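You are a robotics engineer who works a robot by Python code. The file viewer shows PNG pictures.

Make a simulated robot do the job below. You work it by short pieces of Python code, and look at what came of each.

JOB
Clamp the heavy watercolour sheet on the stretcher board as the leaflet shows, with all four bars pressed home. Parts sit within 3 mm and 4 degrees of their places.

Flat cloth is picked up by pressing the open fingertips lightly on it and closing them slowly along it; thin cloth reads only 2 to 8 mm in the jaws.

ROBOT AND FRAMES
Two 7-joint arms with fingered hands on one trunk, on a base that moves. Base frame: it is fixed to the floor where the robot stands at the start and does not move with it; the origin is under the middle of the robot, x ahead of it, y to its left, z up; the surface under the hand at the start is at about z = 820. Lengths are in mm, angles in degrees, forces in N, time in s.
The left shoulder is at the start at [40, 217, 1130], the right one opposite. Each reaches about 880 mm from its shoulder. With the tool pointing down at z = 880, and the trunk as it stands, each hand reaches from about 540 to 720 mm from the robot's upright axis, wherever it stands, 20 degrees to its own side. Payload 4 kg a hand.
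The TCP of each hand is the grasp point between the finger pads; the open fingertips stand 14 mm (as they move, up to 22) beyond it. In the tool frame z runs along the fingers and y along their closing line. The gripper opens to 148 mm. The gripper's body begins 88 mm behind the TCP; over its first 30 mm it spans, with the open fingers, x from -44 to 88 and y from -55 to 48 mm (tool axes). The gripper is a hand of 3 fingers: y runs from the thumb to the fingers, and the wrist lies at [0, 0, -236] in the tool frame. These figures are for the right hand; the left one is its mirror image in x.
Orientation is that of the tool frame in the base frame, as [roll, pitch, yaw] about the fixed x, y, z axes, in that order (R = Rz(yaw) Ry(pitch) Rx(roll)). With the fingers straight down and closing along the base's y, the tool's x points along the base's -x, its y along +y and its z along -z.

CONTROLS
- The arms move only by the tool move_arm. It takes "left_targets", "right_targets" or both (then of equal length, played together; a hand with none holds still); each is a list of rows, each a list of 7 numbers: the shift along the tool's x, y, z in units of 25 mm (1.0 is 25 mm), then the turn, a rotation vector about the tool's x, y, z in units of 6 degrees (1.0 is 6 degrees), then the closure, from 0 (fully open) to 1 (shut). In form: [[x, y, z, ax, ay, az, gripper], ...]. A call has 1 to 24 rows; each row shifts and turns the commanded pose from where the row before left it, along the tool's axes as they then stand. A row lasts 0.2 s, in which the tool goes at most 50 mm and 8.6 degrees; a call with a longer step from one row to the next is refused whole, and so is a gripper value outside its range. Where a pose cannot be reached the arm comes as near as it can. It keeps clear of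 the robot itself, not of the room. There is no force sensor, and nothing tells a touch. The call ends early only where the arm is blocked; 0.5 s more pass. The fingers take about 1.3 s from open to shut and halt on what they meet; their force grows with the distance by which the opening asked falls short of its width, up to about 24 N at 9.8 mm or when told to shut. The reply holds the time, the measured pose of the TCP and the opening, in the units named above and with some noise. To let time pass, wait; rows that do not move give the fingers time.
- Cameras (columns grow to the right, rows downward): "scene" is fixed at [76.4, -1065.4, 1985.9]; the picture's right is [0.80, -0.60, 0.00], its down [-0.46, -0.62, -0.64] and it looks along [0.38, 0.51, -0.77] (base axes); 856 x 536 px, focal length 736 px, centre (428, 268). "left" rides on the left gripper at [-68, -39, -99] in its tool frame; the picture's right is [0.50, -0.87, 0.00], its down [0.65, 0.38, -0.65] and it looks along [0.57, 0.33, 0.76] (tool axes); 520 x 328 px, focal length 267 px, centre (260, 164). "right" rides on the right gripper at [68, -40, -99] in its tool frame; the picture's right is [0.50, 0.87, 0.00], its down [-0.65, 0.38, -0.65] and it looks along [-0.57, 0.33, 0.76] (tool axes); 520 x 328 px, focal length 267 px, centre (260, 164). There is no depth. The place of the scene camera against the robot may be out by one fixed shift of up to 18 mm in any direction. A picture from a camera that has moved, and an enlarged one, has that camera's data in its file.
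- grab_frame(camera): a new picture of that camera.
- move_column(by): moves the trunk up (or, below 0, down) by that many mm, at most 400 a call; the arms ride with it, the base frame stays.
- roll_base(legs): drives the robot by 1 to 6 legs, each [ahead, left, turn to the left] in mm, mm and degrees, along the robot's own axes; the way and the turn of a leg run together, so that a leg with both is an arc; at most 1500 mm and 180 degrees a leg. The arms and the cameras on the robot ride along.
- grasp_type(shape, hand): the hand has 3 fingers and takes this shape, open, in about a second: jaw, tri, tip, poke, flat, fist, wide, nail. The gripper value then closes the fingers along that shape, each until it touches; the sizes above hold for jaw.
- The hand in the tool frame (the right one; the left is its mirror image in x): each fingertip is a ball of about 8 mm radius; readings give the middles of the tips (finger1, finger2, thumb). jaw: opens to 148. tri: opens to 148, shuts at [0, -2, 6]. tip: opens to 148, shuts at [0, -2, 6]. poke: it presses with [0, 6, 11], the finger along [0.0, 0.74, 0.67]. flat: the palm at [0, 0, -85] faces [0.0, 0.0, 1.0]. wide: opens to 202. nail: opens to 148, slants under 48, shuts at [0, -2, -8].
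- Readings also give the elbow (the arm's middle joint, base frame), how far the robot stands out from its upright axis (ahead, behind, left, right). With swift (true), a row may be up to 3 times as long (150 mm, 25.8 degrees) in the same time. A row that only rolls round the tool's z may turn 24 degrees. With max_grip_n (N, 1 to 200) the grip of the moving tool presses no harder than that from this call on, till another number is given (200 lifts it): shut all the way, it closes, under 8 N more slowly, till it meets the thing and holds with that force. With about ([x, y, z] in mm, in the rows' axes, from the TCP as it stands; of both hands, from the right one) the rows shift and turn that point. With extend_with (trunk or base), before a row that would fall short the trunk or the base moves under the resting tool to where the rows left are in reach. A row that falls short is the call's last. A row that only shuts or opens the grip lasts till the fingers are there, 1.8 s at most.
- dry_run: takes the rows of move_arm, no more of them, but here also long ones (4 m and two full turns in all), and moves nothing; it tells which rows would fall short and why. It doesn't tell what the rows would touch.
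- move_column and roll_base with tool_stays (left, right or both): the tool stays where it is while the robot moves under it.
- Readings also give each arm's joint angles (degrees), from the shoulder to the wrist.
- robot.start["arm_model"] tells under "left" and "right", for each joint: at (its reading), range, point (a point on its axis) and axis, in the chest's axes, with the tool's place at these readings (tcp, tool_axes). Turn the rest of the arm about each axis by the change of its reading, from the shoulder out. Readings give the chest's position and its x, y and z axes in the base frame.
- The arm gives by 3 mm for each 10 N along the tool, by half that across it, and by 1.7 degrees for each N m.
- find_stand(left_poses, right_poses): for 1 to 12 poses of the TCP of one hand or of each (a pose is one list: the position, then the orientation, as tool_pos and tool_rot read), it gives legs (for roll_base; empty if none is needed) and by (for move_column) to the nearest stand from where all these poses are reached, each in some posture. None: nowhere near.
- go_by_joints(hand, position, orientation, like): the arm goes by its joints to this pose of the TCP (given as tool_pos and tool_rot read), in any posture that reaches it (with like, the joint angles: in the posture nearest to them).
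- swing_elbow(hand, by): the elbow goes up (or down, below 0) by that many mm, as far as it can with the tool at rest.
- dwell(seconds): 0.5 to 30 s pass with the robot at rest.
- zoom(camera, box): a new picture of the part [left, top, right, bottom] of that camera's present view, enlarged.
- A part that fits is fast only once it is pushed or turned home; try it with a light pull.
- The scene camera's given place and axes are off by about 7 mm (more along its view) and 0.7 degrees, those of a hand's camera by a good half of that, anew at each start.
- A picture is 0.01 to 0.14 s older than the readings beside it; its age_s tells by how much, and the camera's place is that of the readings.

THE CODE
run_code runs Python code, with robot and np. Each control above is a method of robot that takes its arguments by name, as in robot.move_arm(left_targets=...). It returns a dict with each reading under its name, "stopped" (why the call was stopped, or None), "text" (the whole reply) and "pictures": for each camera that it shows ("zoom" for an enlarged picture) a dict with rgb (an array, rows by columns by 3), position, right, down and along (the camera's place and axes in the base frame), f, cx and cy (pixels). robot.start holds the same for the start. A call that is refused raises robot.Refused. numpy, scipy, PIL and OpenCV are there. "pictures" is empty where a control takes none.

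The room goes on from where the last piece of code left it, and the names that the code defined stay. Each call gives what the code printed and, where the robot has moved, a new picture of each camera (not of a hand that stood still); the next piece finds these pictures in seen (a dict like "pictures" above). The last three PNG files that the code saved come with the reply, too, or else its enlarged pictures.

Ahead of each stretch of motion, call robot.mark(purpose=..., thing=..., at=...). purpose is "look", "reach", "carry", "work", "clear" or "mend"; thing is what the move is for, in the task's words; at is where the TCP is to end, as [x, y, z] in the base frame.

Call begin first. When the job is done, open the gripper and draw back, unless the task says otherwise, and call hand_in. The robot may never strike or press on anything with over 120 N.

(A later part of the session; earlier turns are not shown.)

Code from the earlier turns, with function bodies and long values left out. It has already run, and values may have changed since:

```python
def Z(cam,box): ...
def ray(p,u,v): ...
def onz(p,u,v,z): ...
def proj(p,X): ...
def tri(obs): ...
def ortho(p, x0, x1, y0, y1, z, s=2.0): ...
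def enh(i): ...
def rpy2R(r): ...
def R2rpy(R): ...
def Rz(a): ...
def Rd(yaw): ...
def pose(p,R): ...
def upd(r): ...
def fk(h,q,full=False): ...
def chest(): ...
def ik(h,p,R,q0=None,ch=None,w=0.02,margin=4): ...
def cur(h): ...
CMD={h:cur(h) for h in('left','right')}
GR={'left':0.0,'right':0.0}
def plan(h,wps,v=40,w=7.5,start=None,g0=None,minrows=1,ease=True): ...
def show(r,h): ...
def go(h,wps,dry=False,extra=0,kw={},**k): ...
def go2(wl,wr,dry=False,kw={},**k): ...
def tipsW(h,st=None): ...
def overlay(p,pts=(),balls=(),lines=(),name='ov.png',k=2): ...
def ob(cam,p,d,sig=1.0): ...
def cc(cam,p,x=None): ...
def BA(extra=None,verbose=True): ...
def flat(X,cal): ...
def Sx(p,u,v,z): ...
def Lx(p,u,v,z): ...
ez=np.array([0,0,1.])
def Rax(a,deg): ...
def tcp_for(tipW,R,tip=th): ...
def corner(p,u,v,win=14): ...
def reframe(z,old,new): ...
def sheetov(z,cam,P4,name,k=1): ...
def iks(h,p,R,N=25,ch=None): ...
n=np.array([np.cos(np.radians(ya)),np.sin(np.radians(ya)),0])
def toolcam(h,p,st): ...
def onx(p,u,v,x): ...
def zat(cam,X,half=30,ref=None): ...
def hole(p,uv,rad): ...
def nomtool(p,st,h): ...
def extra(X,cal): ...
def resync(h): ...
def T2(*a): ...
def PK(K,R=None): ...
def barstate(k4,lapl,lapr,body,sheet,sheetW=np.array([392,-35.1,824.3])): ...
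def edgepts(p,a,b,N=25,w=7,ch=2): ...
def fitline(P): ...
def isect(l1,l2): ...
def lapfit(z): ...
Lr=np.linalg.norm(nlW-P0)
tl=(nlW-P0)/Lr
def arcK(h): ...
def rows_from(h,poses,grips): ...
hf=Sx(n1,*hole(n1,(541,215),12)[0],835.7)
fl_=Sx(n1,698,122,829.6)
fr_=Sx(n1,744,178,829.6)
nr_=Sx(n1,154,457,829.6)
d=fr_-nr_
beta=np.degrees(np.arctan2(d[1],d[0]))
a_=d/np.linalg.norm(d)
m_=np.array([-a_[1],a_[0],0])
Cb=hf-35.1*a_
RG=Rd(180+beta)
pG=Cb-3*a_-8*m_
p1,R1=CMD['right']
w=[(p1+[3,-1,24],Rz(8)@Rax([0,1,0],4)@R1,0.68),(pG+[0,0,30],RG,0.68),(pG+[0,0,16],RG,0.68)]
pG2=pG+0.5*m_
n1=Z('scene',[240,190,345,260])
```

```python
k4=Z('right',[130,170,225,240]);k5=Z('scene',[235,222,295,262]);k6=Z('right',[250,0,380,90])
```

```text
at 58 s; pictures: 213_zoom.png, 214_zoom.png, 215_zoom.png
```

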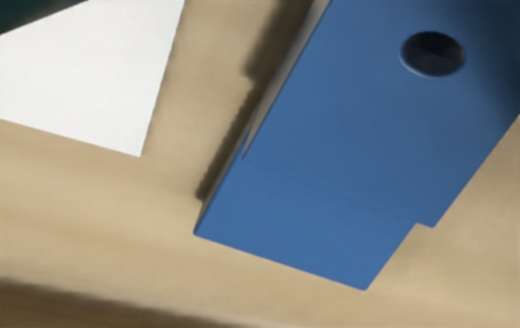

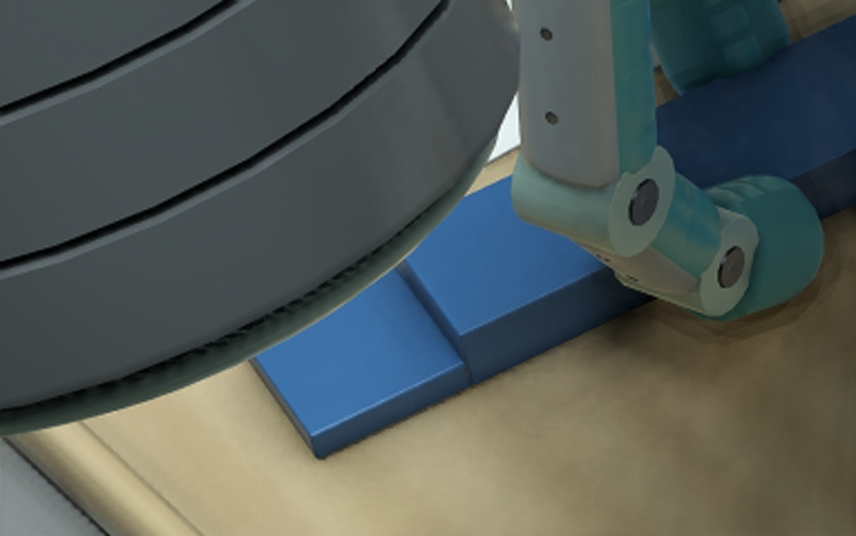

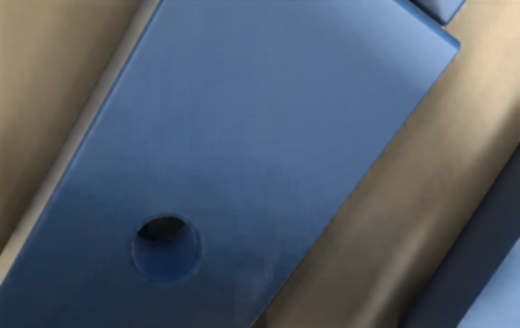

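```python
NRs=np.array([392.1,-35.05,824.3])
def Rrel(z,uv,W=NRs):
    q=dict(cc('right',z));sh=W-onz(q,*uv,W[2]);q['position']=q['position']+sh;return q,sh
q,sh=Rrel(k4,(141,156));print(sh)
print('lapr',tri([(q,365,290),(cc('scene',k5),312,437)]),'br',tri([(q,433,228),(cc('scene',k5),461,335)]))
for z in(829.1,829.6,830.1,830.6): print(z,onz(q,194,234,z),onz(q,365,290,z),Sx(k5,312,437,z))
print('bl',onz(q,243,158,835.7),'hole',onz(q,433,54,835.7))
q6=dict(cc('right',k6));q6['position']=q6['position']+sh
print('hf',onz(q6,167,247,835.7),'far body right',onz(q6,461,43,835.7),Sx(n1,655,239,835.7),tri([(q6,461,43),(cc('scene',n1),655,239)]))
```

```text
[ 3.9 -0.4  0. ]
lapr (array([383.1, -71.1, 829.4]), array([0.9, 0.9])) br (array([409.9, -72.2, 835.7]), array([1.3, 1.3]))
829.1 [385.  -45.7 829.1] [383.8 -71.7 829.1] [382.9 -69.8 829.1]
829.6 [385.7 -45.7 829.6] [384.5 -71.6 829.6] [382.8 -70.3 829.6]
830.1 [386.5 -45.6 830.1] [385.3 -71.4 830.1] [382.6 -70.7 830.1]
830.6 [387.2 -45.6 830.6] [386.  -71.3 830.6] [382.5 -71.1 830.6]
bl [413.2 -46.7 835.7] hole [442.  -61.  835.7]
hf [514.  -64.  835.7] far body right [543.  -77.9 835.7] [537.7 -75.7 835.7] (array([540.3, -76.7, 836.2]), array([2.8, 2.8]))
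at 58 s; pictures: none, as the robot has not moved
```

```python
p0,R0=CMD['right'];Kt=R0.T@(np.array([383.7,-44.6,823.6])-p0)
RB=Rz(-5.6)@R0
a_=np.array([np.cos(np.radians(-8)),np.sin(np.radians(-8)),0]);m_=np.array([-a_[1],a_[0],0])
K1=NRs-12*a_-1.5*m_;K1[2]=823.6
robot.mark(purpose='mend',thing='watercolour sheet',at=PK(K1)[0].tolist())
r=go('right',[PK(K1)],v=3,w=1.5);print(tipsW('right'))
k4=Z('right',[135,180,222,236]);k5=Z('scene',[235,218,295,258])
```

```text
right t 59.5 stop None pos [466.1 -69.6 839.7] err [ 1.3 -2.4  0.7] roterr [ 0.3 -0.2  0.2] w 35.6 tips [[13.5, 11.1, 3.4], [-14.4, 11.1, 3.5], [-0.3, -26.9, 5.2]] q [98.4, 14.3, -115.2, 77.7, -100.2, 81.8, -46.6]
[[478.  -82.4 836.3]
 [450.4 -78.7 836.1]
 [469.4 -42.9 834.6]]
at 59 s; pictures: scene, right, 217_zoom.png, 218_zoom.png
```

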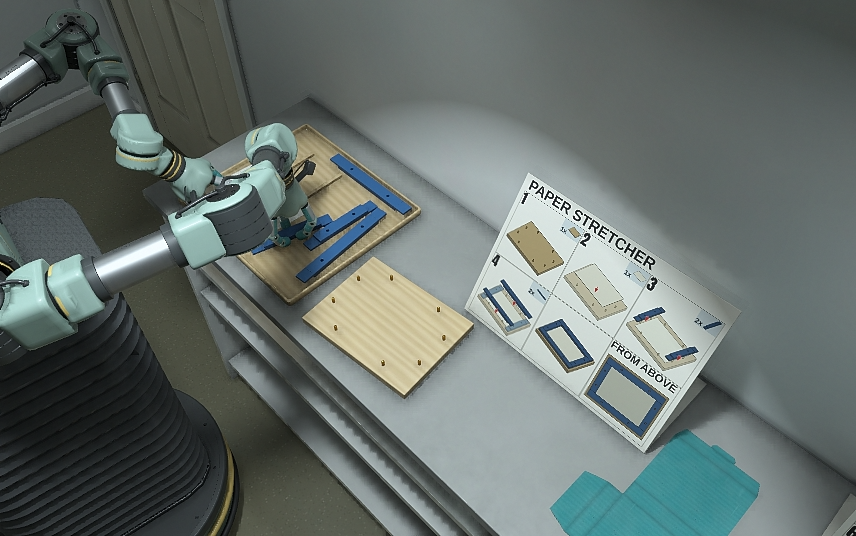

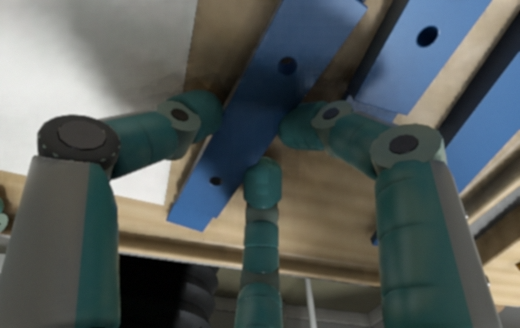

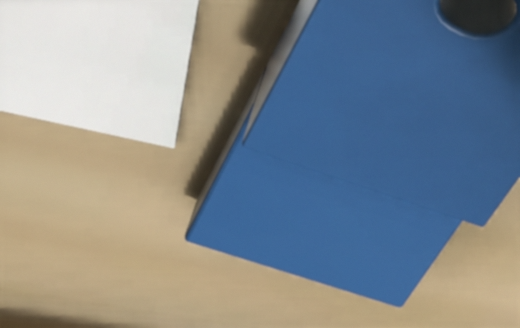

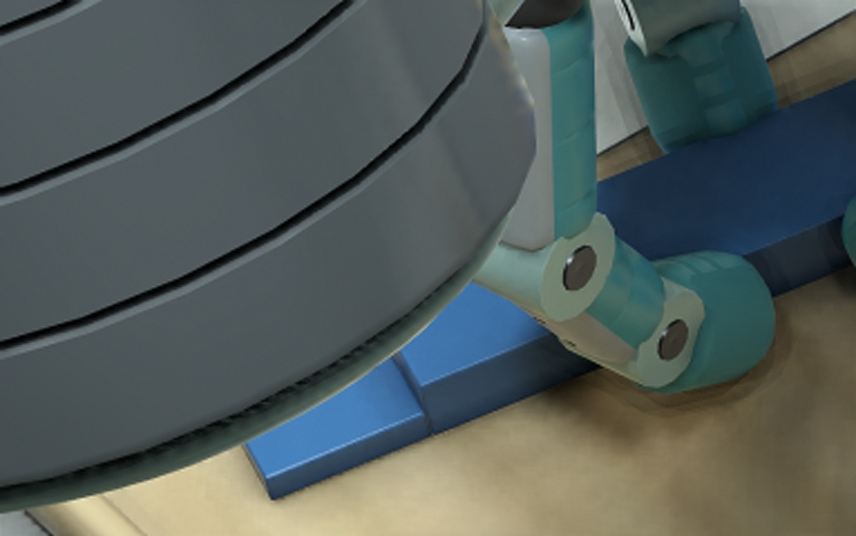

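```python
def gapnow(k4,sheet,lapl,lapmid):
    q=dict(cc('right',k4));q['position']=q['position']-[0,0,2.5];sh=NRs-onz(q,*sheet,824.3);q['position']=q['position']+sh
    for z in(829.6,830.1):
        A=onz(q,*lapl,z);B_=onz(q,*lapmid,z);d=(B_-A)/np.linalg.norm(B_-A);mm=np.array([-d[1],d[0],0])
        print(z,A,'yaw',round(np.degrees(np.arctan2(d[1],d[0])),1),'gap',round((NRs-A)@mm,2),'along',round((NRs-A)@d,1))
    return q
q=gapnow(k4,(174,148),(185,239),(238,137))
print('lapr',tri([(q,402,307),(cc('scene',k5),266,475)]),Sx(k5,266,475,829.6),onz(q,402,307,829.6))
```

```text
829.6 [383.8 -39.1 829.6] yaw -6.7 gap 4.95 along 7.8
830.1 [384.5 -39.1 830.1] yaw -6.7 gap 4.89 along 7.1
lapr (array([379. , -64. , 829.2]), array([1., 1.])) [378.6 -63.3 829.6] [380.8 -64.5 829.6]
at 59 s; pictures: none, as the robot has not moved
```

```python
K1=K1+1.5*m_+[0,0,1.2]
robot.mark(purpose='mend',thing='watercolour sheet',at=PK(K1)[0].tolist())
r=go('right',[PK(K1)],v=1,w=1.5,extra=1);print(tipsW('right'))
k4=Z('right',[135,180,222,236]);k5=Z('scene',[235,218,295,258])
```

```text
right t 60.4 stop None pos [465.8 -65.2 838.7] err [ 0.8  0.5 -1.5] roterr [-0.1  0.2  0.1] w 35.7 tips [[13.5, 11.1, 3.4], [-15.2, 10.3, 4.0], [-0.2, -25.7, 4.1]] q [98.4, 13.8, -115.3, 77.1, -99.9, 82.3, -46.9]
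[[477.7 -78.  835.3]
 [449.3 -73.4 834.8]
 [469.  -39.7 834.6]]
at 60 s; pictures: scene, 221_zoom.png, 222_zoom.png
```

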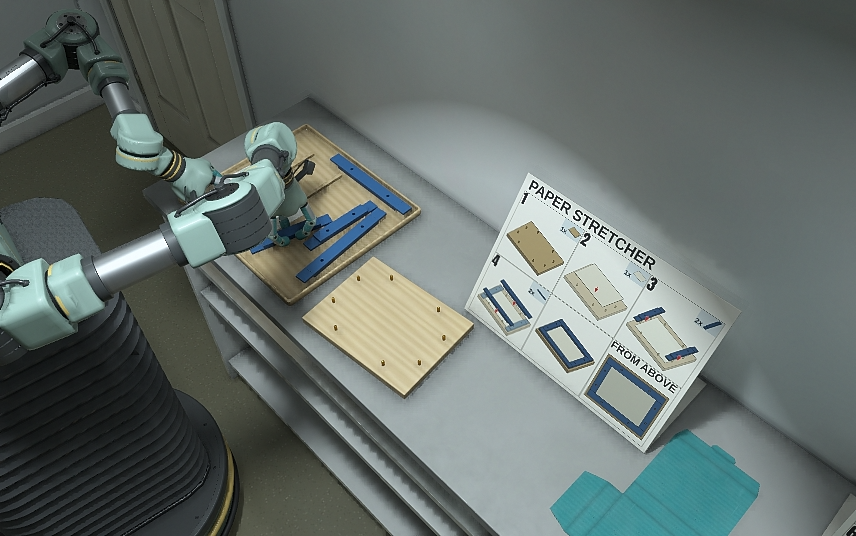

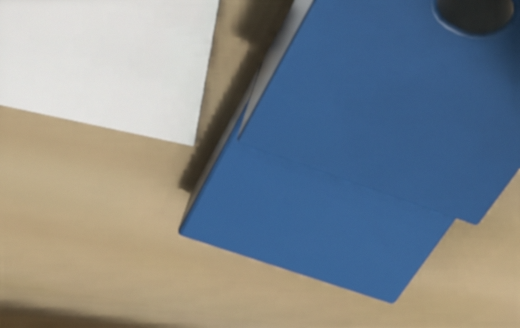

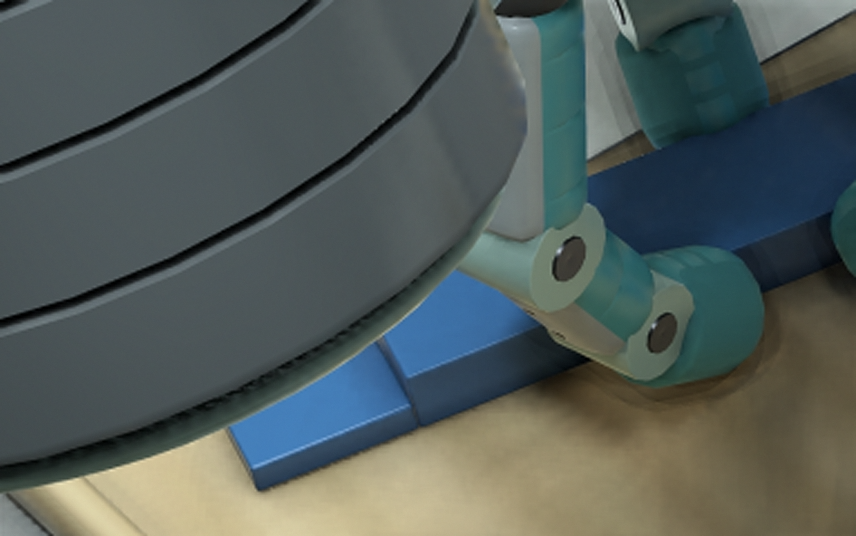

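```python
q=gapnow(k4,(193,146),(178,233),(233,128))
print('lapr',tri([(q,394,303),(cc('scene',k5),251,467)]),Sx(k5,251,467,829.6),onz(q,394,303,829.6))
def lapfit2(z):
    e=fitline(edgepts(z,(195,238),(380,298),ch=0,w=10));rr=fitline(edgepts(z,(402,292),(445,232),ch=0,w=10))
    s1=fitline(edgepts(z,(20,110),(170,141),w=10))
    return isect(e,rr),e[1].round(4)
print(lapfit2(k4))
```

```text
829.6 [383.2 -36.2 829.6] yaw -7.0 gap 2.27 along 8.7
830.1 [383.9 -36.3 830.1] yaw -7.0 gap 2.21 along 8.0
lapr (array([377.9, -61.3, 829.3]), array([0.9, 0.9])) [377.5 -60.4 829.6] [379.4 -61.9 829.6]
(array([393.9, 304.3]), array([1. , 0.3]))
at 60 s; pictures: none, as the robot has not moved
```

```python
k4a=k4;k5a=k5
K2=K1+4.0*m_
robot.mark(purpose='work',thing='watercolour sheet',at=PK(K2)[0].tolist())
r=go('right',[PK(K2)],v=1.2,w=1.5,extra=1);print(tipsW('right'))
k4=Z('right',[135,180,222,236]);k5=Z('scene',[235,218,295,258]);m1=Z('left',[310,215,410,290]);print(corner(m1,228,161,14))
print(lapfit2(k4))
```

```text
right t 61.9 stop None pos [466.7 -63.2 838.9] err [ 1.1 -1.4 -1.3] roterr [-0.1  0.2  0.2] w 35.7 tips [[13.5, 11.1, 3.4], [-14.7, 10.9, 3.3], [-0.6, -26.7, 5.1]] q [98.3, 13.2, -115.2, 76.5, -99.8, 82.5, -47.1]
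[[478.6 -76.  835.5]
 [450.7 -72.1 835.7]
 [469.6 -36.7 833.8]]
(229.6868438720703, 162.32269287109375)
(array([401.8, 307.3]), array([1. , 0.3]))
at 62 s; pictures: scene, right, 225_zoom.png, 226_zoom.png, 227_zoom.png
```

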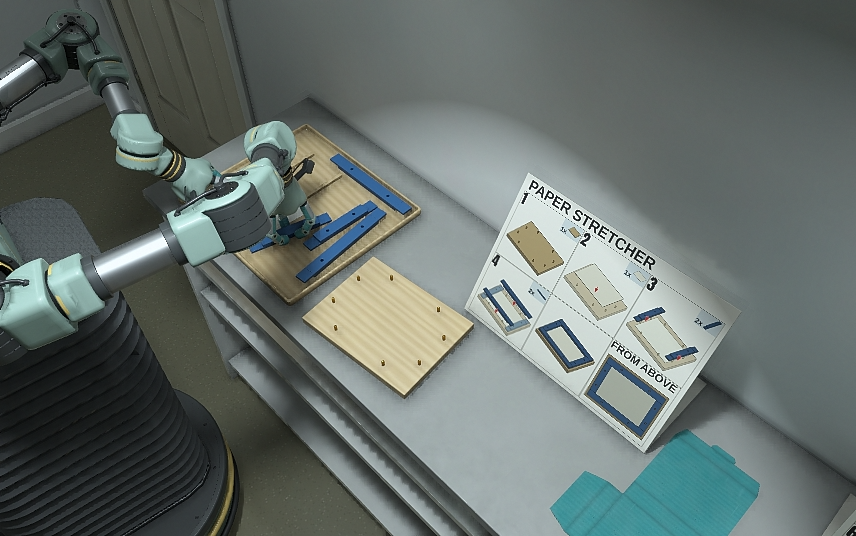

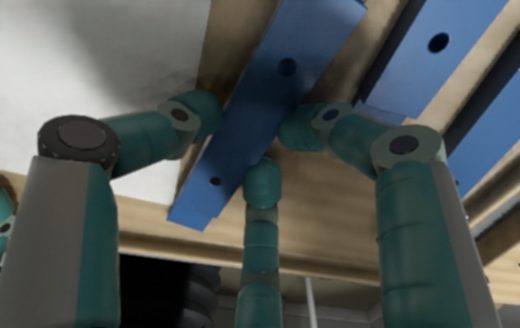

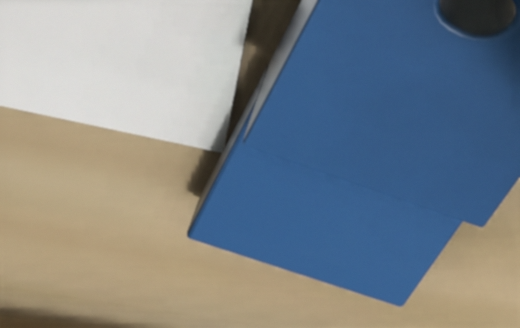

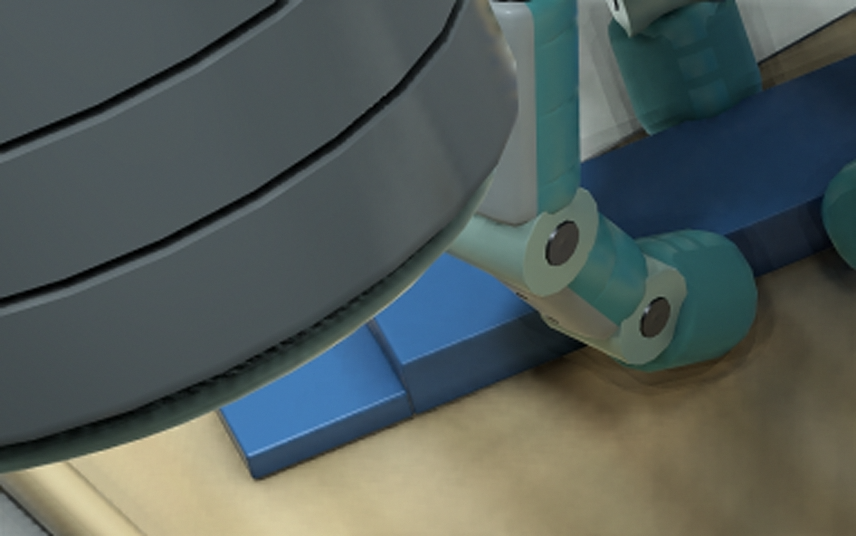

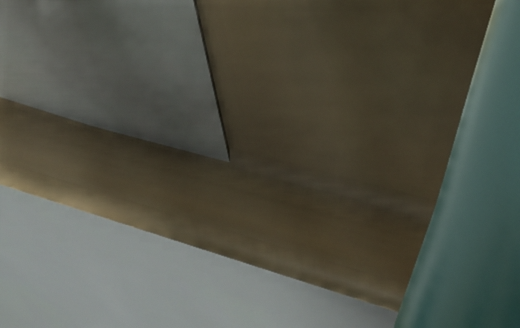

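```python
m2=Z('left',[165,175,255,240]);n1=Z('scene',[270,180,340,230])
print('nl',Lx(m1,229.7,162.3,824.3),'left edge',Lx(m1,0,99,824.3),'near edge',Lx(m1,196,0,824.3))
print('thumb',tipsW('left'))
```

```text
nl [382.  174.6 824.3] left edge [423.6 179.6 824.3] near edge [383.5 139.8 824.3]
thumb [[420.6  52.1 874.2]
 [412.9 108.9 859.2]
 [373.5  67.  839.3]]
at 62 s; pictures: 229_zoom.png, 230_zoom.png
```

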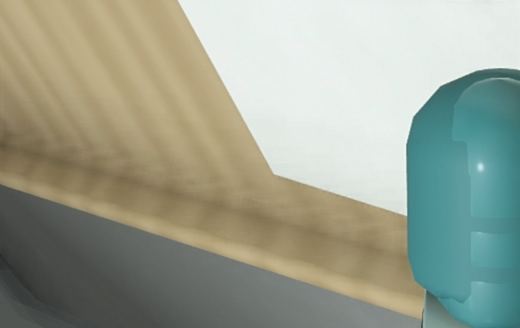

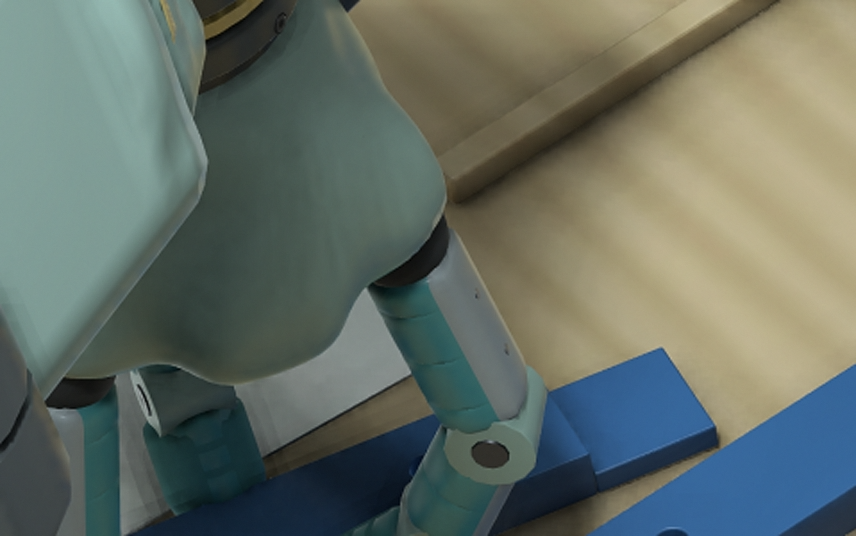

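```python
for z in(824.3,826,828,830): print(z,'fl',Lx(m2,273,174,z),'left',Lx(m2,406,216,z),'far',Lx(m2,180,0,z),'| right edge',Sx(n1,265,455,z),Sx(n1,410,378,z))
fl=Z('left',[100,0,420,290])
```

```text
824.3 fl [529.2 185.5 824.3] left [490.9 183.2 824.3] far [530.4 140.3 824.3] | right edge [484.8 -27.7 824.3] [518.8 -26.6 824.3]
826 fl [526.  182.8 826. ] left [488.3 180.5 826. ] far [527.2 138.3 826. ] | right edge [484.2 -29.2 826. ] [518.1 -28.2 826. ]
828 fl [522.2 179.6 828. ] left [485.2 177.3 828. ] far [523.4 135.9 828. ] | right edge [483.5 -31.  828. ] [517.4 -30.  828. ]
830 fl [518.4 176.4 830. ] left [482.1 174.2 830. ] far [519.6 133.5 830. ] | right edge [482.8 -32.8 830. ] [516.6 -31.8 830. ]
at 62 s; pictures: 231_zoom.png
```

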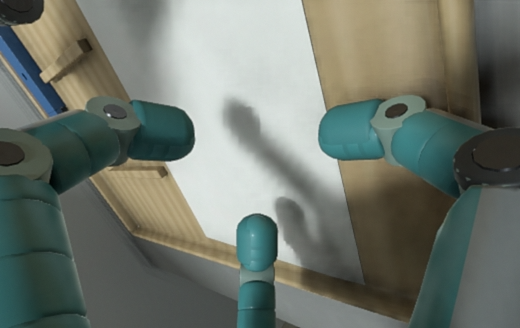

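```python
def trace(cam,z,A,Bp,N=30,w=9,ch=2,zz=824.3):
    q=cc(cam,z);A=np.array(A,float);Bp=np.array(Bp,float);d=(Bp-A)/np.linalg.norm(Bp-A);nn=np.array([-d[1],d[0],0]);out=[]
    H,W=z['rgb'].shape[:2]
    for s in np.linspace(0.02,0.98,N):
        X=A+(Bp-A)*s;u=proj(q,X);u2=proj(q,X+d)
        if not(w<u[0]<W-w and w<u[1]<H-w): continue
        e=(u2-u)/np.linalg.norm(u2-u);P=edgepts(z,u-2*e,u+2*e,N=3,w=w,ch=ch).mean(0)
        Y=onz(q,*P,zz);out.append((round(float((Y-A)@d)),round(float((Y-A)@nn),1)))
    return out
NL=np.array([382,174.6,824.3]);FLc=np.array([529.2,185.5,824.3]);NR=np.array([392.5,-34.6,824.3]);FR=np.array([539.8,-25,824.3])
e1=Z('left',[265,200,365,265]);print('left',trace('left',e1,NL,FLc),trace('left',m2,NL,FLc))
e2=Z('left',[270,0,400,260]);print('near',trace('left',e2,NL,NR,w=4))
e3=Z('right',[140,0,260,100]);print('right',trace('right',e3,NR,FR,w=14))
print('right s',trace('scene',n1,NR,FR))
```

```text
left [(3, 0.3), (8, 0.6), (13, 0.9), (18, 1.2), (23, 1.5), (28, 1.5), (33, 1.5), (38, 1.4), (43, 1.4), (48, 1.3), (52, 1.2), (57, 1.2), (62, 1.1), (66, -0.1), (71, -0.2), (77, 0.5)] [(84, -2.4), (90, -1.3), (95, -0.8), (101, 1.0), (107, 1.4), (111, 0.4), (116, 0.4), (121, 0.4), (125, 0.3), (130, 0.2), (135, 0.2), (140, 0.1), (145, 0.1)]
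near [(4, -0.0), (11, 0.1), (18, 0.1), (25, 0.2), (32, 0.2), (39, 0.3), (46, 0.3), (53, 0.4), (59, 0.4), (66, 0.4), (73, 0.5), (80, 0.5), (87, 0.9), (94, -0.3), (101, 1.5), (108, 1.4), (115, 0.8), (122, 0.9), (129, 1.0), (136, 1.0), (143, 1.0), (150, 1.1)]
right [(86, 0.3), (91, 0.4), (96, 0.4), (101, 0.4), (106, 0.4), (110, 0.3), (115, 0.3), (120, 0.3)]
right s [(67, 0.7), (71, -1.8), (76, -1.5), (82, 2.0), (86, -2.2), (91, -1.3), (96, 0.6), (101, 0.6), (106, 0.6), (111, 0.6), (115, 0.6), (120, 0.6), (125, 0.6), (130, 0.5), (135, -1.6), (140, 0.5), (144, -1.3)]
at 62 s; pictures: 232_zoom.png, 233_zoom.png, 234_zoom.png
```

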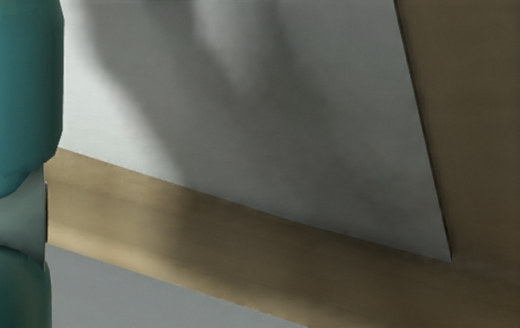

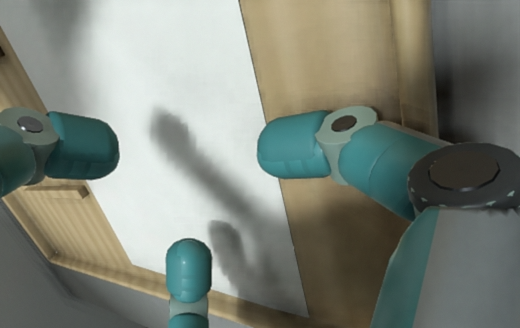

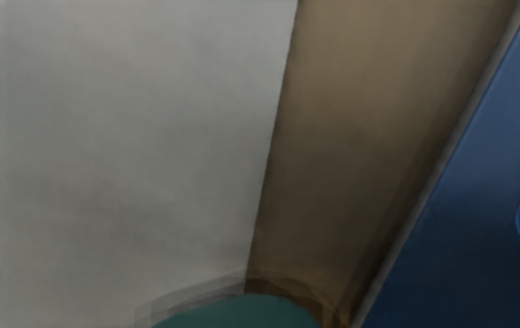

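```python
hs=[1.2,3,6,10,15,21,27,33,39,44.5,49,52.3,54]
def arcP(h):
    K=K2+tl*(Lr-np.sqrt(Lr**2-max(h-0.3,0)**2)+np.interp(h,[0,10,54],[0,0.3,0.8]))+ez*h
    R=Rax(a_,np.interp(h,[0,3,15,54],[0,0,3.5,0]))@RB
    return PK(K,R)[:2]
pr=[arcP(h) for h in hs];rr=rows_from('right',pr,[GR['right']]*len(hs))
d=robot.dry_run(right_targets=rr);print(d['text'])
if 'every row is in reach' in d['text']:
    robot.mark(purpose='work',thing='watercolour sheet',at=pr[-1][0].tolist())
    r=upd(robot.move_arm(right_targets=rr));CMD['right']=pr[-1]
    show(r,'right')
    k4=Z('right',[135,180,222,236]);fl=Z('left',[100,0,420,290])
```

```text
every row is in reach
right fingertips at the last pose, as now bent (base frame): [[478.0, -68.0, 890.0], [450.0, -64.0, 890.0], [470.0, -28.0, 888.0]]
right t 65.1 stop None pos [467.2 -56.  894.4] err [ 2.  -2.   0.2] roterr [ 0.1 -0.2 -0. ] w 34.1 tips [[16.5, 12.2, 3.9], [-17.5, 12.4, 4.3], [0.5, -26.8, 6.3]] q [103.6, 13.1, -113.8, 77.5, -97.6, 86.8, -48.6]
at 65 s; pictures: scene, right, 237_zoom.png, 238_zoom.png
```

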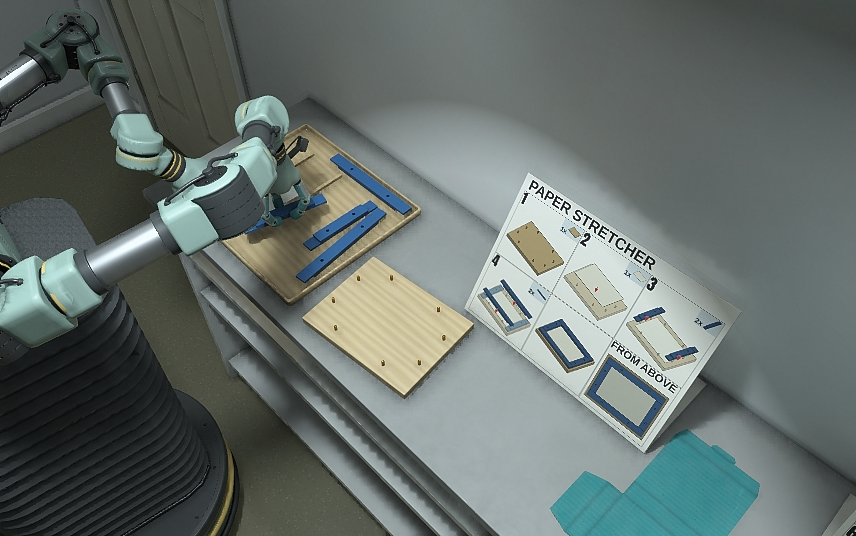

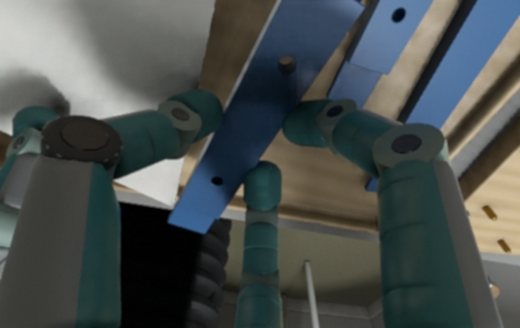

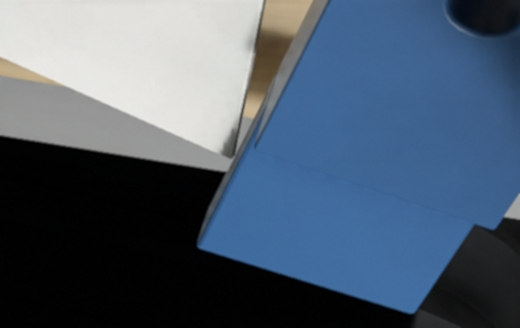

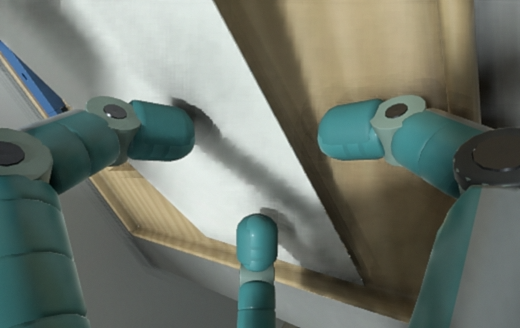

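```python
p=CMD['left'][0]+25*n+[0,0,-2]
robot.mark(purpose='reach',thing='watercolour sheet',at=p.tolist())
r=go('left',[(CMD['left'][0]+8*n+[0,0,-2],None,None),(p,None,None)],v=10);print(tipsW('left'))
```

```text
left t 66.8 stop None pos [429.3  79.5 852.6] err [ 0.4  0.6 -1.5] roterr [-0.1 -0.   0.2] w 53.1 tips [[-29.1, 17.5, -4.1], [30.2, 17.4, -3.6], [0.0, -35.5, -3.4]] q [94.8, 29.4, -112.4, 121.0, -156.9, 80.2, -85.4]
[[445.3  56.4 872.1]
 [437.6 113.2 857.1]
 [398.2  71.3 837.2]]
at 67 s; pictures: scene, left
```

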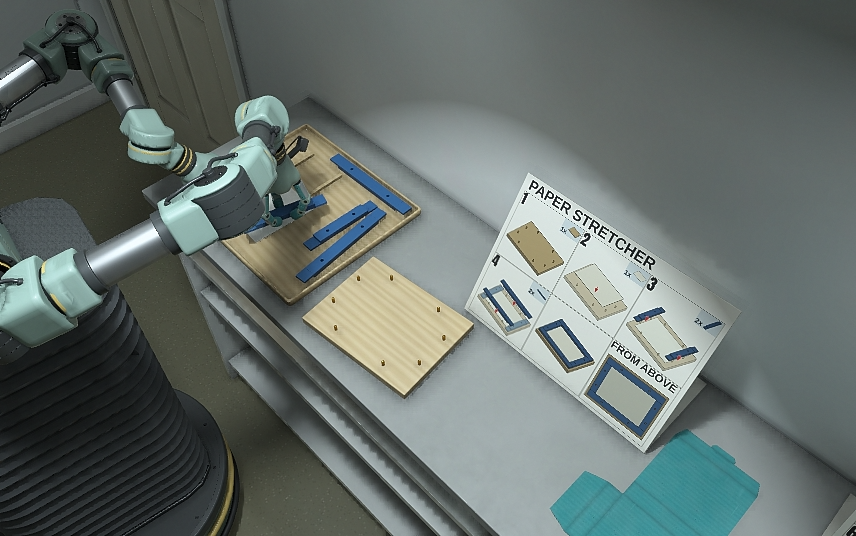

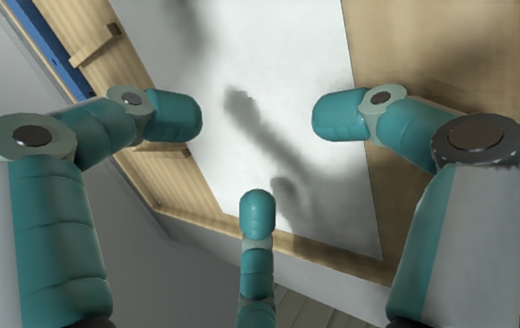

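```python
k4b=k4
k4=Z('right',[135,180,222,236]);n1=Z('scene',[232,185,340,262]);m1=Z('left',[330,225,430,300])
```

```text
at 67 s; pictures: 242_zoom.png, 243_zoom.png, 244_zoom.png
```

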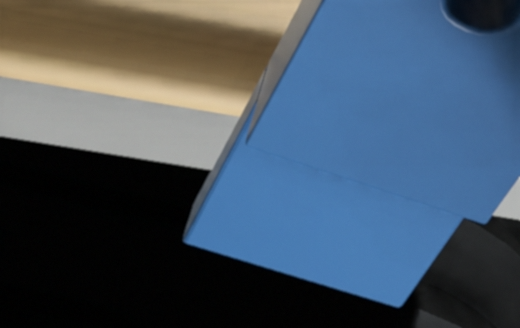

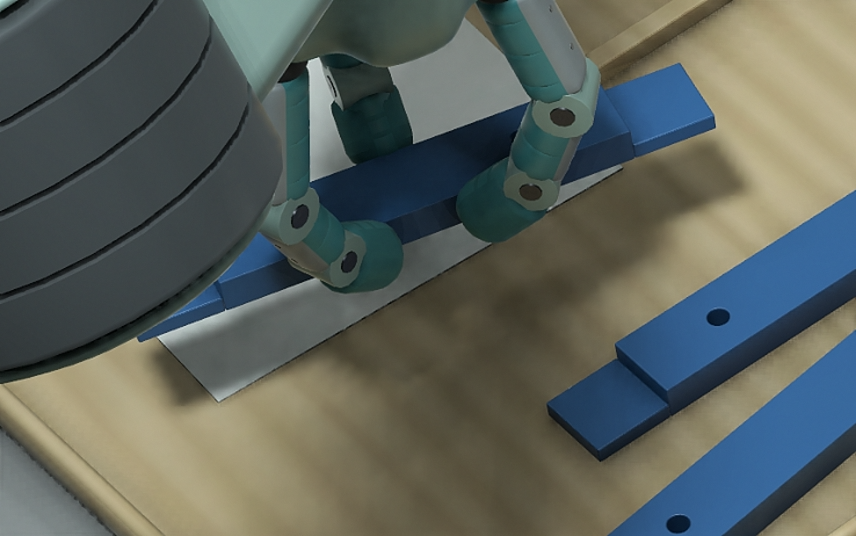

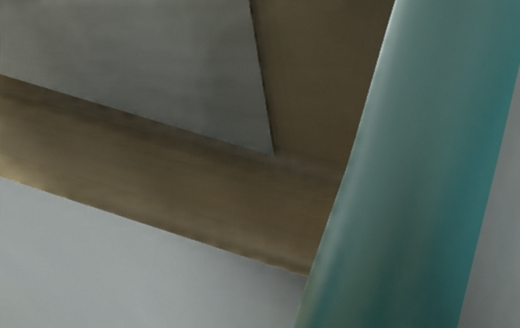

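```python
NR=Sx(n1,218,402,824.3);FR=Sx(n1,622,168,824.3);print('nr',NR,'fr',FR,'yaw',np.degrees(np.arctan2(*(FR-NR)[[1,0]])),'nl',Lx(m1,273,154,824.3),Lx(m1,0,75,824.3))
q=cc('left',fl)
for uv in((213,0),(270,105),(330,220),(363,283)):
    o,d=ray(q,*uv);nn=np.array([np.cos(np.radians(3.5)),np.sin(np.radians(3.5)),0]);s=((np.array([382,175,824])-o)@nn)/(d@nn);X=o+s*d
    print('near edge',X,'pred z',round(824+54*(176-X[1])/203.5,1))
print('bar lap',tri([(cc('right',k4),403,307),(cc('scene',n1),137,334)]))
print('bar far', Sx(n1,714,115,883.6),Sx(n1,680,63,883.6))
```

```text
nr [398.8 -36.  824.3] fr [546.5 -24.4 824.3] yaw 4.489883135267872 nl [385.2 170.9 824.3] [427.2 175.  824.3]
near edge [391.8  15.  864.9] pred z 866.7
near edge [389.8  47.1 856.3] pred z 858.2
near edge [386.  109.2 841.2] pred z 841.7
near edge [382.3 170.7 826.1] pred z 825.4
bar lap (array([376.2, -50.1, 882.8]), array([0.8, 0.8]))
bar far [556.1 -75.4 883.6] [559.4 -50.5 883.6]
at 67 s; pictures: none, as the robot has not moved
```

```python
K3=K2+2.3*m_
pl0=CMD['left'][0];pLw=pl0-22*n+[0,0,0.3]
wl=[(pl0+[0,0,2],None,None),(pLw+[0,0,2],None,None),(pLw,None,None)]
wr=[PK(K3-7*m_+[0,0,22]),PK(K3-7*m_+[0,0,-0.6])]
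robot.mark(purpose='mend',thing='watercolour sheet',at=PK(K3)[0].tolist())
r=go2(wl,wr,v=12)
r=go('right',[PK(K3-3*m_+[0,0,-0.3]),PK(K3)],v=1.8,extra=1);print(tipsW('left'))
k4=Z('right',[135,180,222,236]);k5=Z('scene',[235,218,295,258]);m1=Z('left',[310,215,410,290]);print(lapfit2(k4))
```

```text
left t 68.9 stop None pos [407.5  76.9 854.2] err [ 0.4  0.9 -0.2] roterr [-0.1 -0.   0.2] w 53.1 tips [[-29.1, 17.5, -4.1], [30.2, 17.4, -3.6], [0.0, -35.5, -3.4]] q [95.0, 28.8, -113.1, 125.3, -159.7, 83.7, -82.6]
right t 68.9 stop None pos [467.3 -67.9 839.7] err [ 2.3 -1.5  0.1] roterr [ 0.1 -0.  -0.1] w 33.7 tips [[18.5, 12.8, 5.0], [-18.8, 12.4, 5.2], [0.5, -26.8, 6.3]] q [98.4, 14.0, -115.1, 77.5, -100.1, 82.1, -46.5]
right t 70.5 stop None pos [466.3 -62.7 841.1] err [ 0.4 -3.2  0.9] roterr [-0.1  0.1  0.1] w 33.5 tips [[18.5, 12.8, 5.0], [-18.9, 13.9, 5.0], [-0.6, -25.5, 6.5]] q [98.3, 13.0, -115.1, 76.5, -99.9, 82.5, -46.6]
[[423.5  53.6 873.8]
 [415.8 110.4 858.8]
 [376.4  68.5 838.9]]
(array([397. , 300.5]), array([1. , 0.3]))
at 71 s; pictures: scene, right, left, 247_zoom.png, 248_zoom.png, 249_zoom.png
```

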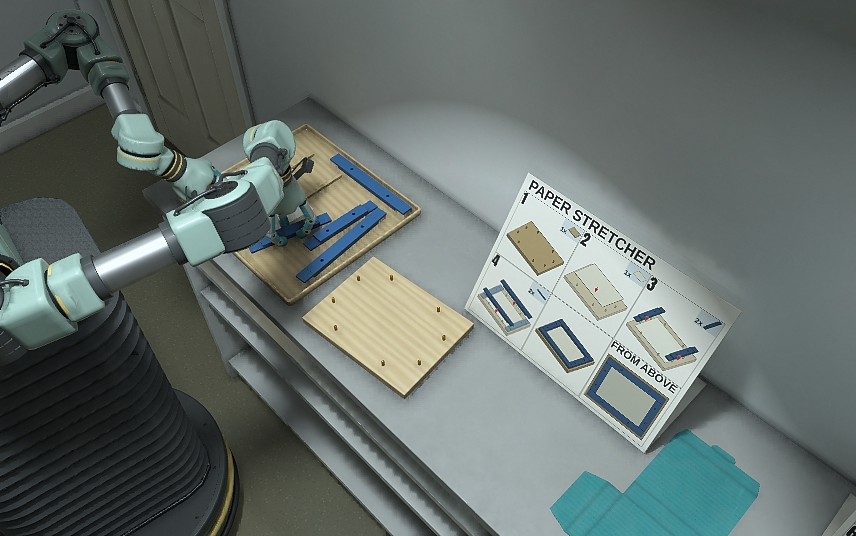

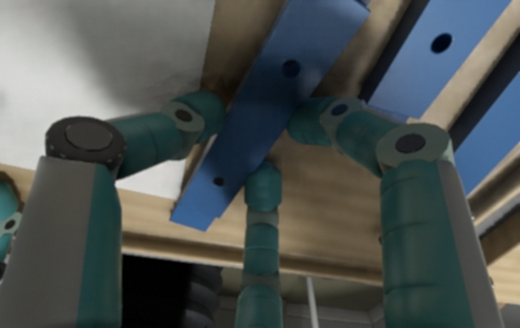

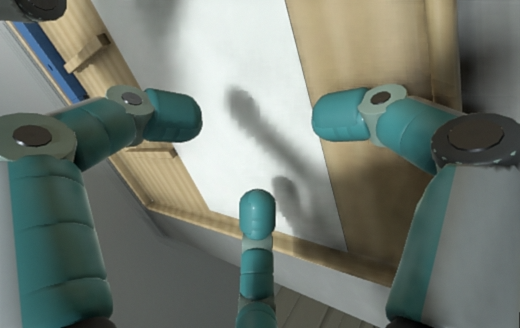

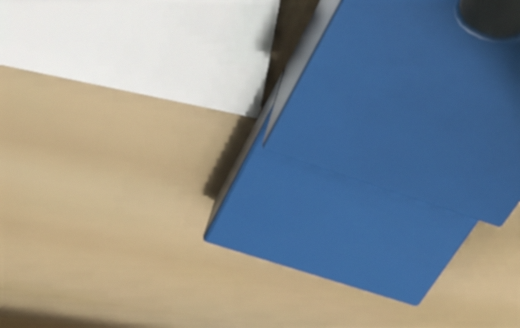

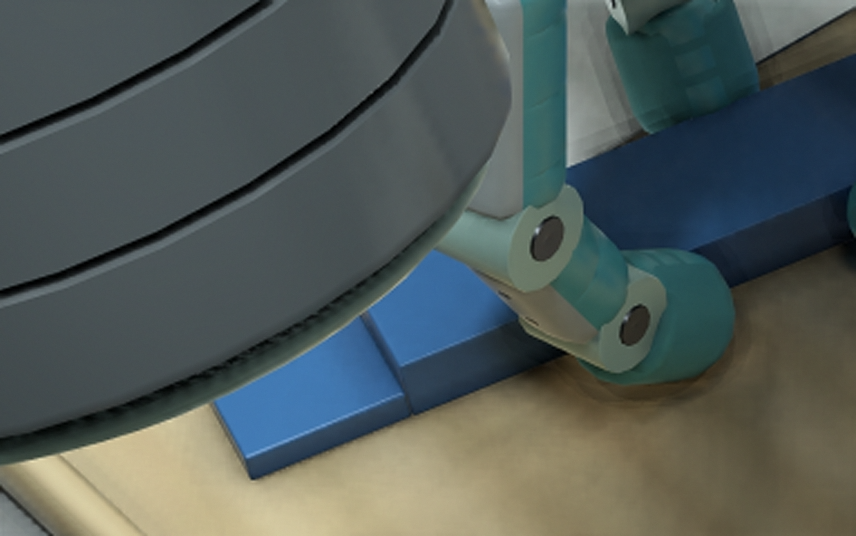

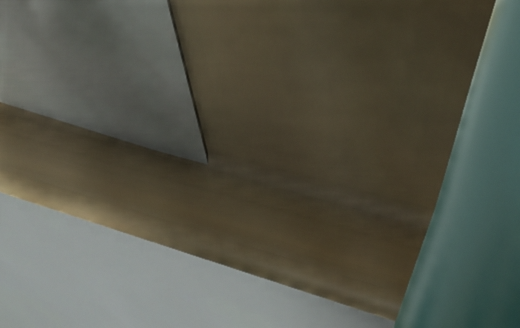

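```python
K4=K3+1.0*m_+[0,0,0.4]
robot.mark(purpose='work',thing='watercolour sheet',at=PK(K4)[0].tolist())
r=go('right',[PK(K4)],v=0.6,extra=1,ease=False)
k4=Z('right',[135,180,222,236]);k5=Z('scene',[235,218,295,258]);m1=Z('left',[310,215,410,290])
NLg=np.array([382,174.6,824.3]);print(trace('left',m1,NLg,NLg+147*np.array([np.cos(np.radians(4.5)),np.sin(np.radians(4.5)),0]),N=40))
```

```text
right t 71.4 stop None pos [467.3 -61.4 839.9] err [ 1.2 -2.9 -0.7] roterr [-0.1  0.   0.1] w 32.9 tips [[19.1, 13.8, 5.8], [-20.1, 14.5, 5.2], [-0.6, -25.5, 6.5]] q [98.3, 12.9, -115.1, 76.4, -100.0, 82.5, -46.6]
[(3, -0.7), (6, -1.2), (10, -1.0), (13, -0.7), (17, -0.5), (21, -0.3), (25, -0.1), (28, 0.2), (32, 0.2), (36, 0.2), (39, 0.1)]
at 71 s; pictures: scene, 252_zoom.png, 253_zoom.png, 254_zoom.png
```

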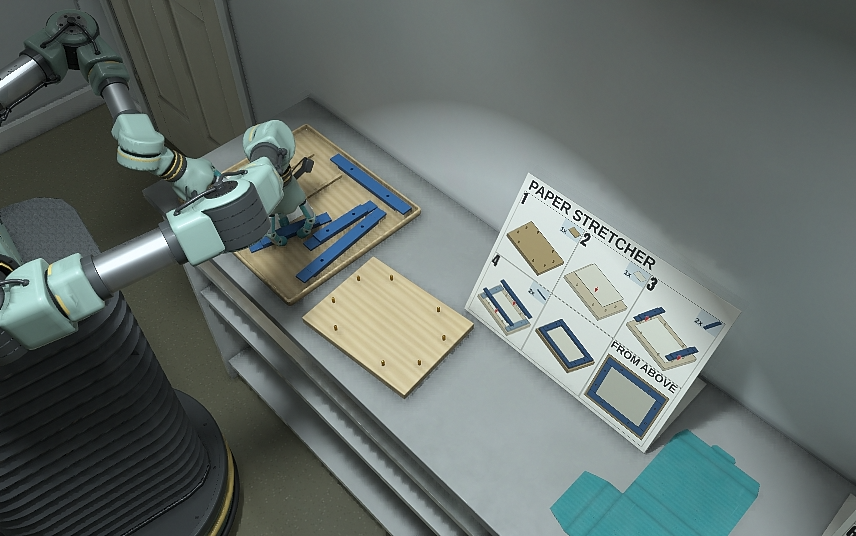

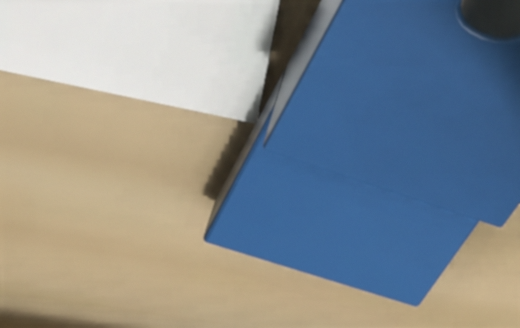

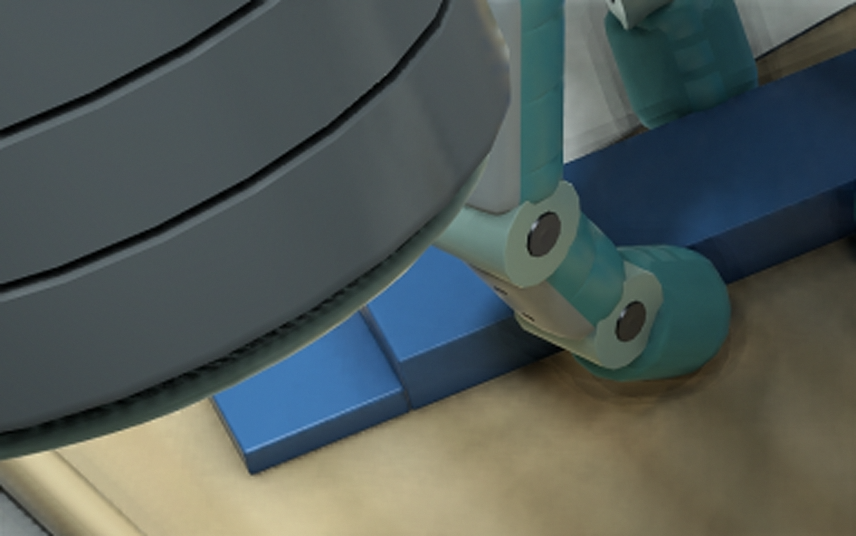

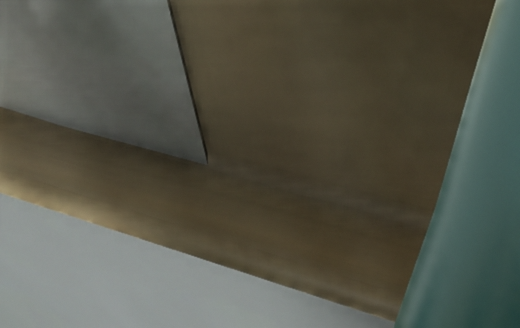

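```python
K5=K4+0.9*m_
robot.mark(purpose='work',thing='watercolour sheet',at=PK(K5)[0].tolist())
r=go('right',[PK(K5)],v=0.6,extra=1,ease=False)
k4=Z('right',[135,180,222,236]);k5=Z('scene',[235,218,295,258]);m1=Z('left',[310,215,410,290])
print(trace('left',m1,NLg,NLg+147*np.array([np.cos(np.radians(4.5)),np.sin(np.radians(4.5)),0]),N=40))
```

```text
right t 72.1 stop None pos [467.6 -59.3 840. ] err [ 1.4 -1.7 -0.6] roterr [-0.1  0.   0.1] w 33.7 tips [[19.5, 13.5, 5.7], [-20.1, 14.5, 5.2], [-0.6, -25.5, 6.5]] q [98.2, 12.7, -115.1, 76.2, -99.9, 82.5, -46.6]
[(3, -0.5), (6, -1.2), (10, -1.0), (14, -0.7), (17, -0.5), (21, -0.3), (25, -0.0), (28, 0.1), (32, 0.2), (36, 0.2), (39, 0.1)]
at 72 s; pictures: scene, 257_zoom.png, 258_zoom.png, 259_zoom.png
```

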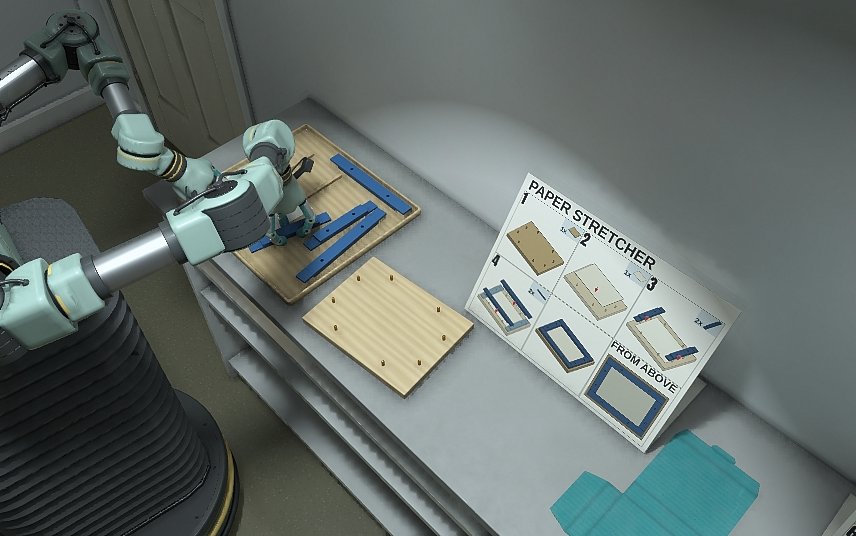

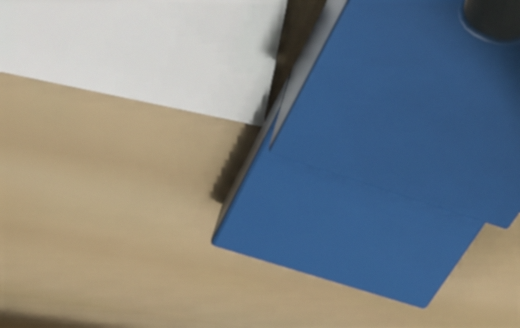

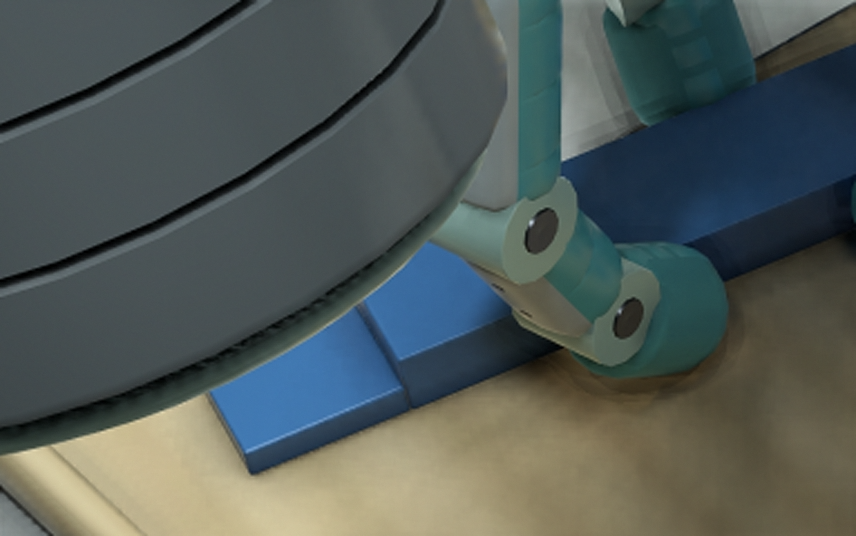

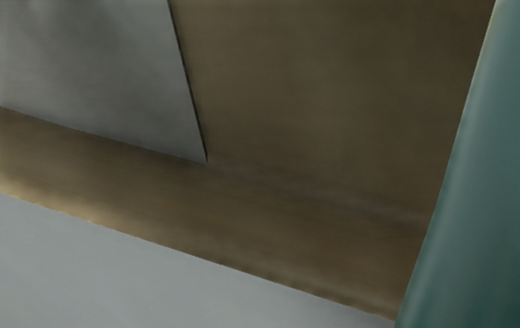

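```python
tl=np.array([-np.sin(np.radians(4.5)),np.cos(np.radians(4.5)),0]);Lr=210.3
hs=[1.5,4,8,14,21,29,37,44,49,51,51.5,51.5,51.5,51.5]
ex=np.linspace(0.15,1.5,len(hs))
ins=[0,0,0,0,0,0,0,0,3,10,18,24,26,26]
def arcP(h,e):
    K=K5+tl*(Lr-np.sqrt(Lr**2-max(h-0.3,0)**2)+e)+ez*h
    return PK(K,Rax(a_,np.interp(h,[0,3,14,51],[0,0,6,2]))@RB)[:2]
pr=[arcP(h,e) for h,e in zip(hs,ex)];rr=rows_from('right',pr,[GR['right']]*len(hs))
nS=np.array([tl[1],-tl[0],0])
pl=[(CMD['left'][0]+s*nS+[0,0,-1.2*min(1,(i+1)/8)],CMD['left'][1]) for i,s in enumerate(ins)];rl=rows_from('left',pl,[GR['left']]*len(hs))
d=robot.dry_run(left_targets=rl,right_targets=rr);print(d['text'])
if 'every row is in reach' in d['text']:
    robot.mark(purpose='work',thing='watercolour sheet',at=pl[-1][0].tolist())
    r=upd(robot.move_arm(left_targets=rl,right_targets=rr));CMD['left']=pl[-1];CMD['right']=pr[-1]
    show(r,'left');show(r,'right')
```

```text
every row is in reach
left fingertips at the last pose, as now bent (base frame): [[450.0, 53.0, 873.0], [442.0, 111.0, 858.0], [401.0, 69.0, 838.0]]
right fingertips at the last pose, as now bent (base frame): [[483.0, -67.0, 883.0], [445.0, -63.0, 884.0], [470.0, -27.0, 885.0]]
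left t 75.1 stop None pos [433.4  77.4 852.7] err [ 0.4 -0.6 -0.5] roterr [-0.1 -0.   0.2] w 54.0 tips [[-29.1, 17.5, -4.1], [30.2, 17.4, -3.6], [0.0, -35.5, -3.4]] q [94.7, 29.2, -112.3, 120.2, -156.6, 79.7, -85.6]
right t 75.1 stop None pos [466.6 -51.4 889.9] err [ 1.1 -1.1 -1.5] roterr [0.  0.1 0.2] w 33.5 tips [[19.6, 11.9, 6.6], [-20.1, 14.5, 5.2], [0.5, -26.3, 6.6]] q [102.6, 13.8, -112.7, 77.6, -97.3, 85.5, -48.4]
at 75 s; pictures: scene, right, left
```

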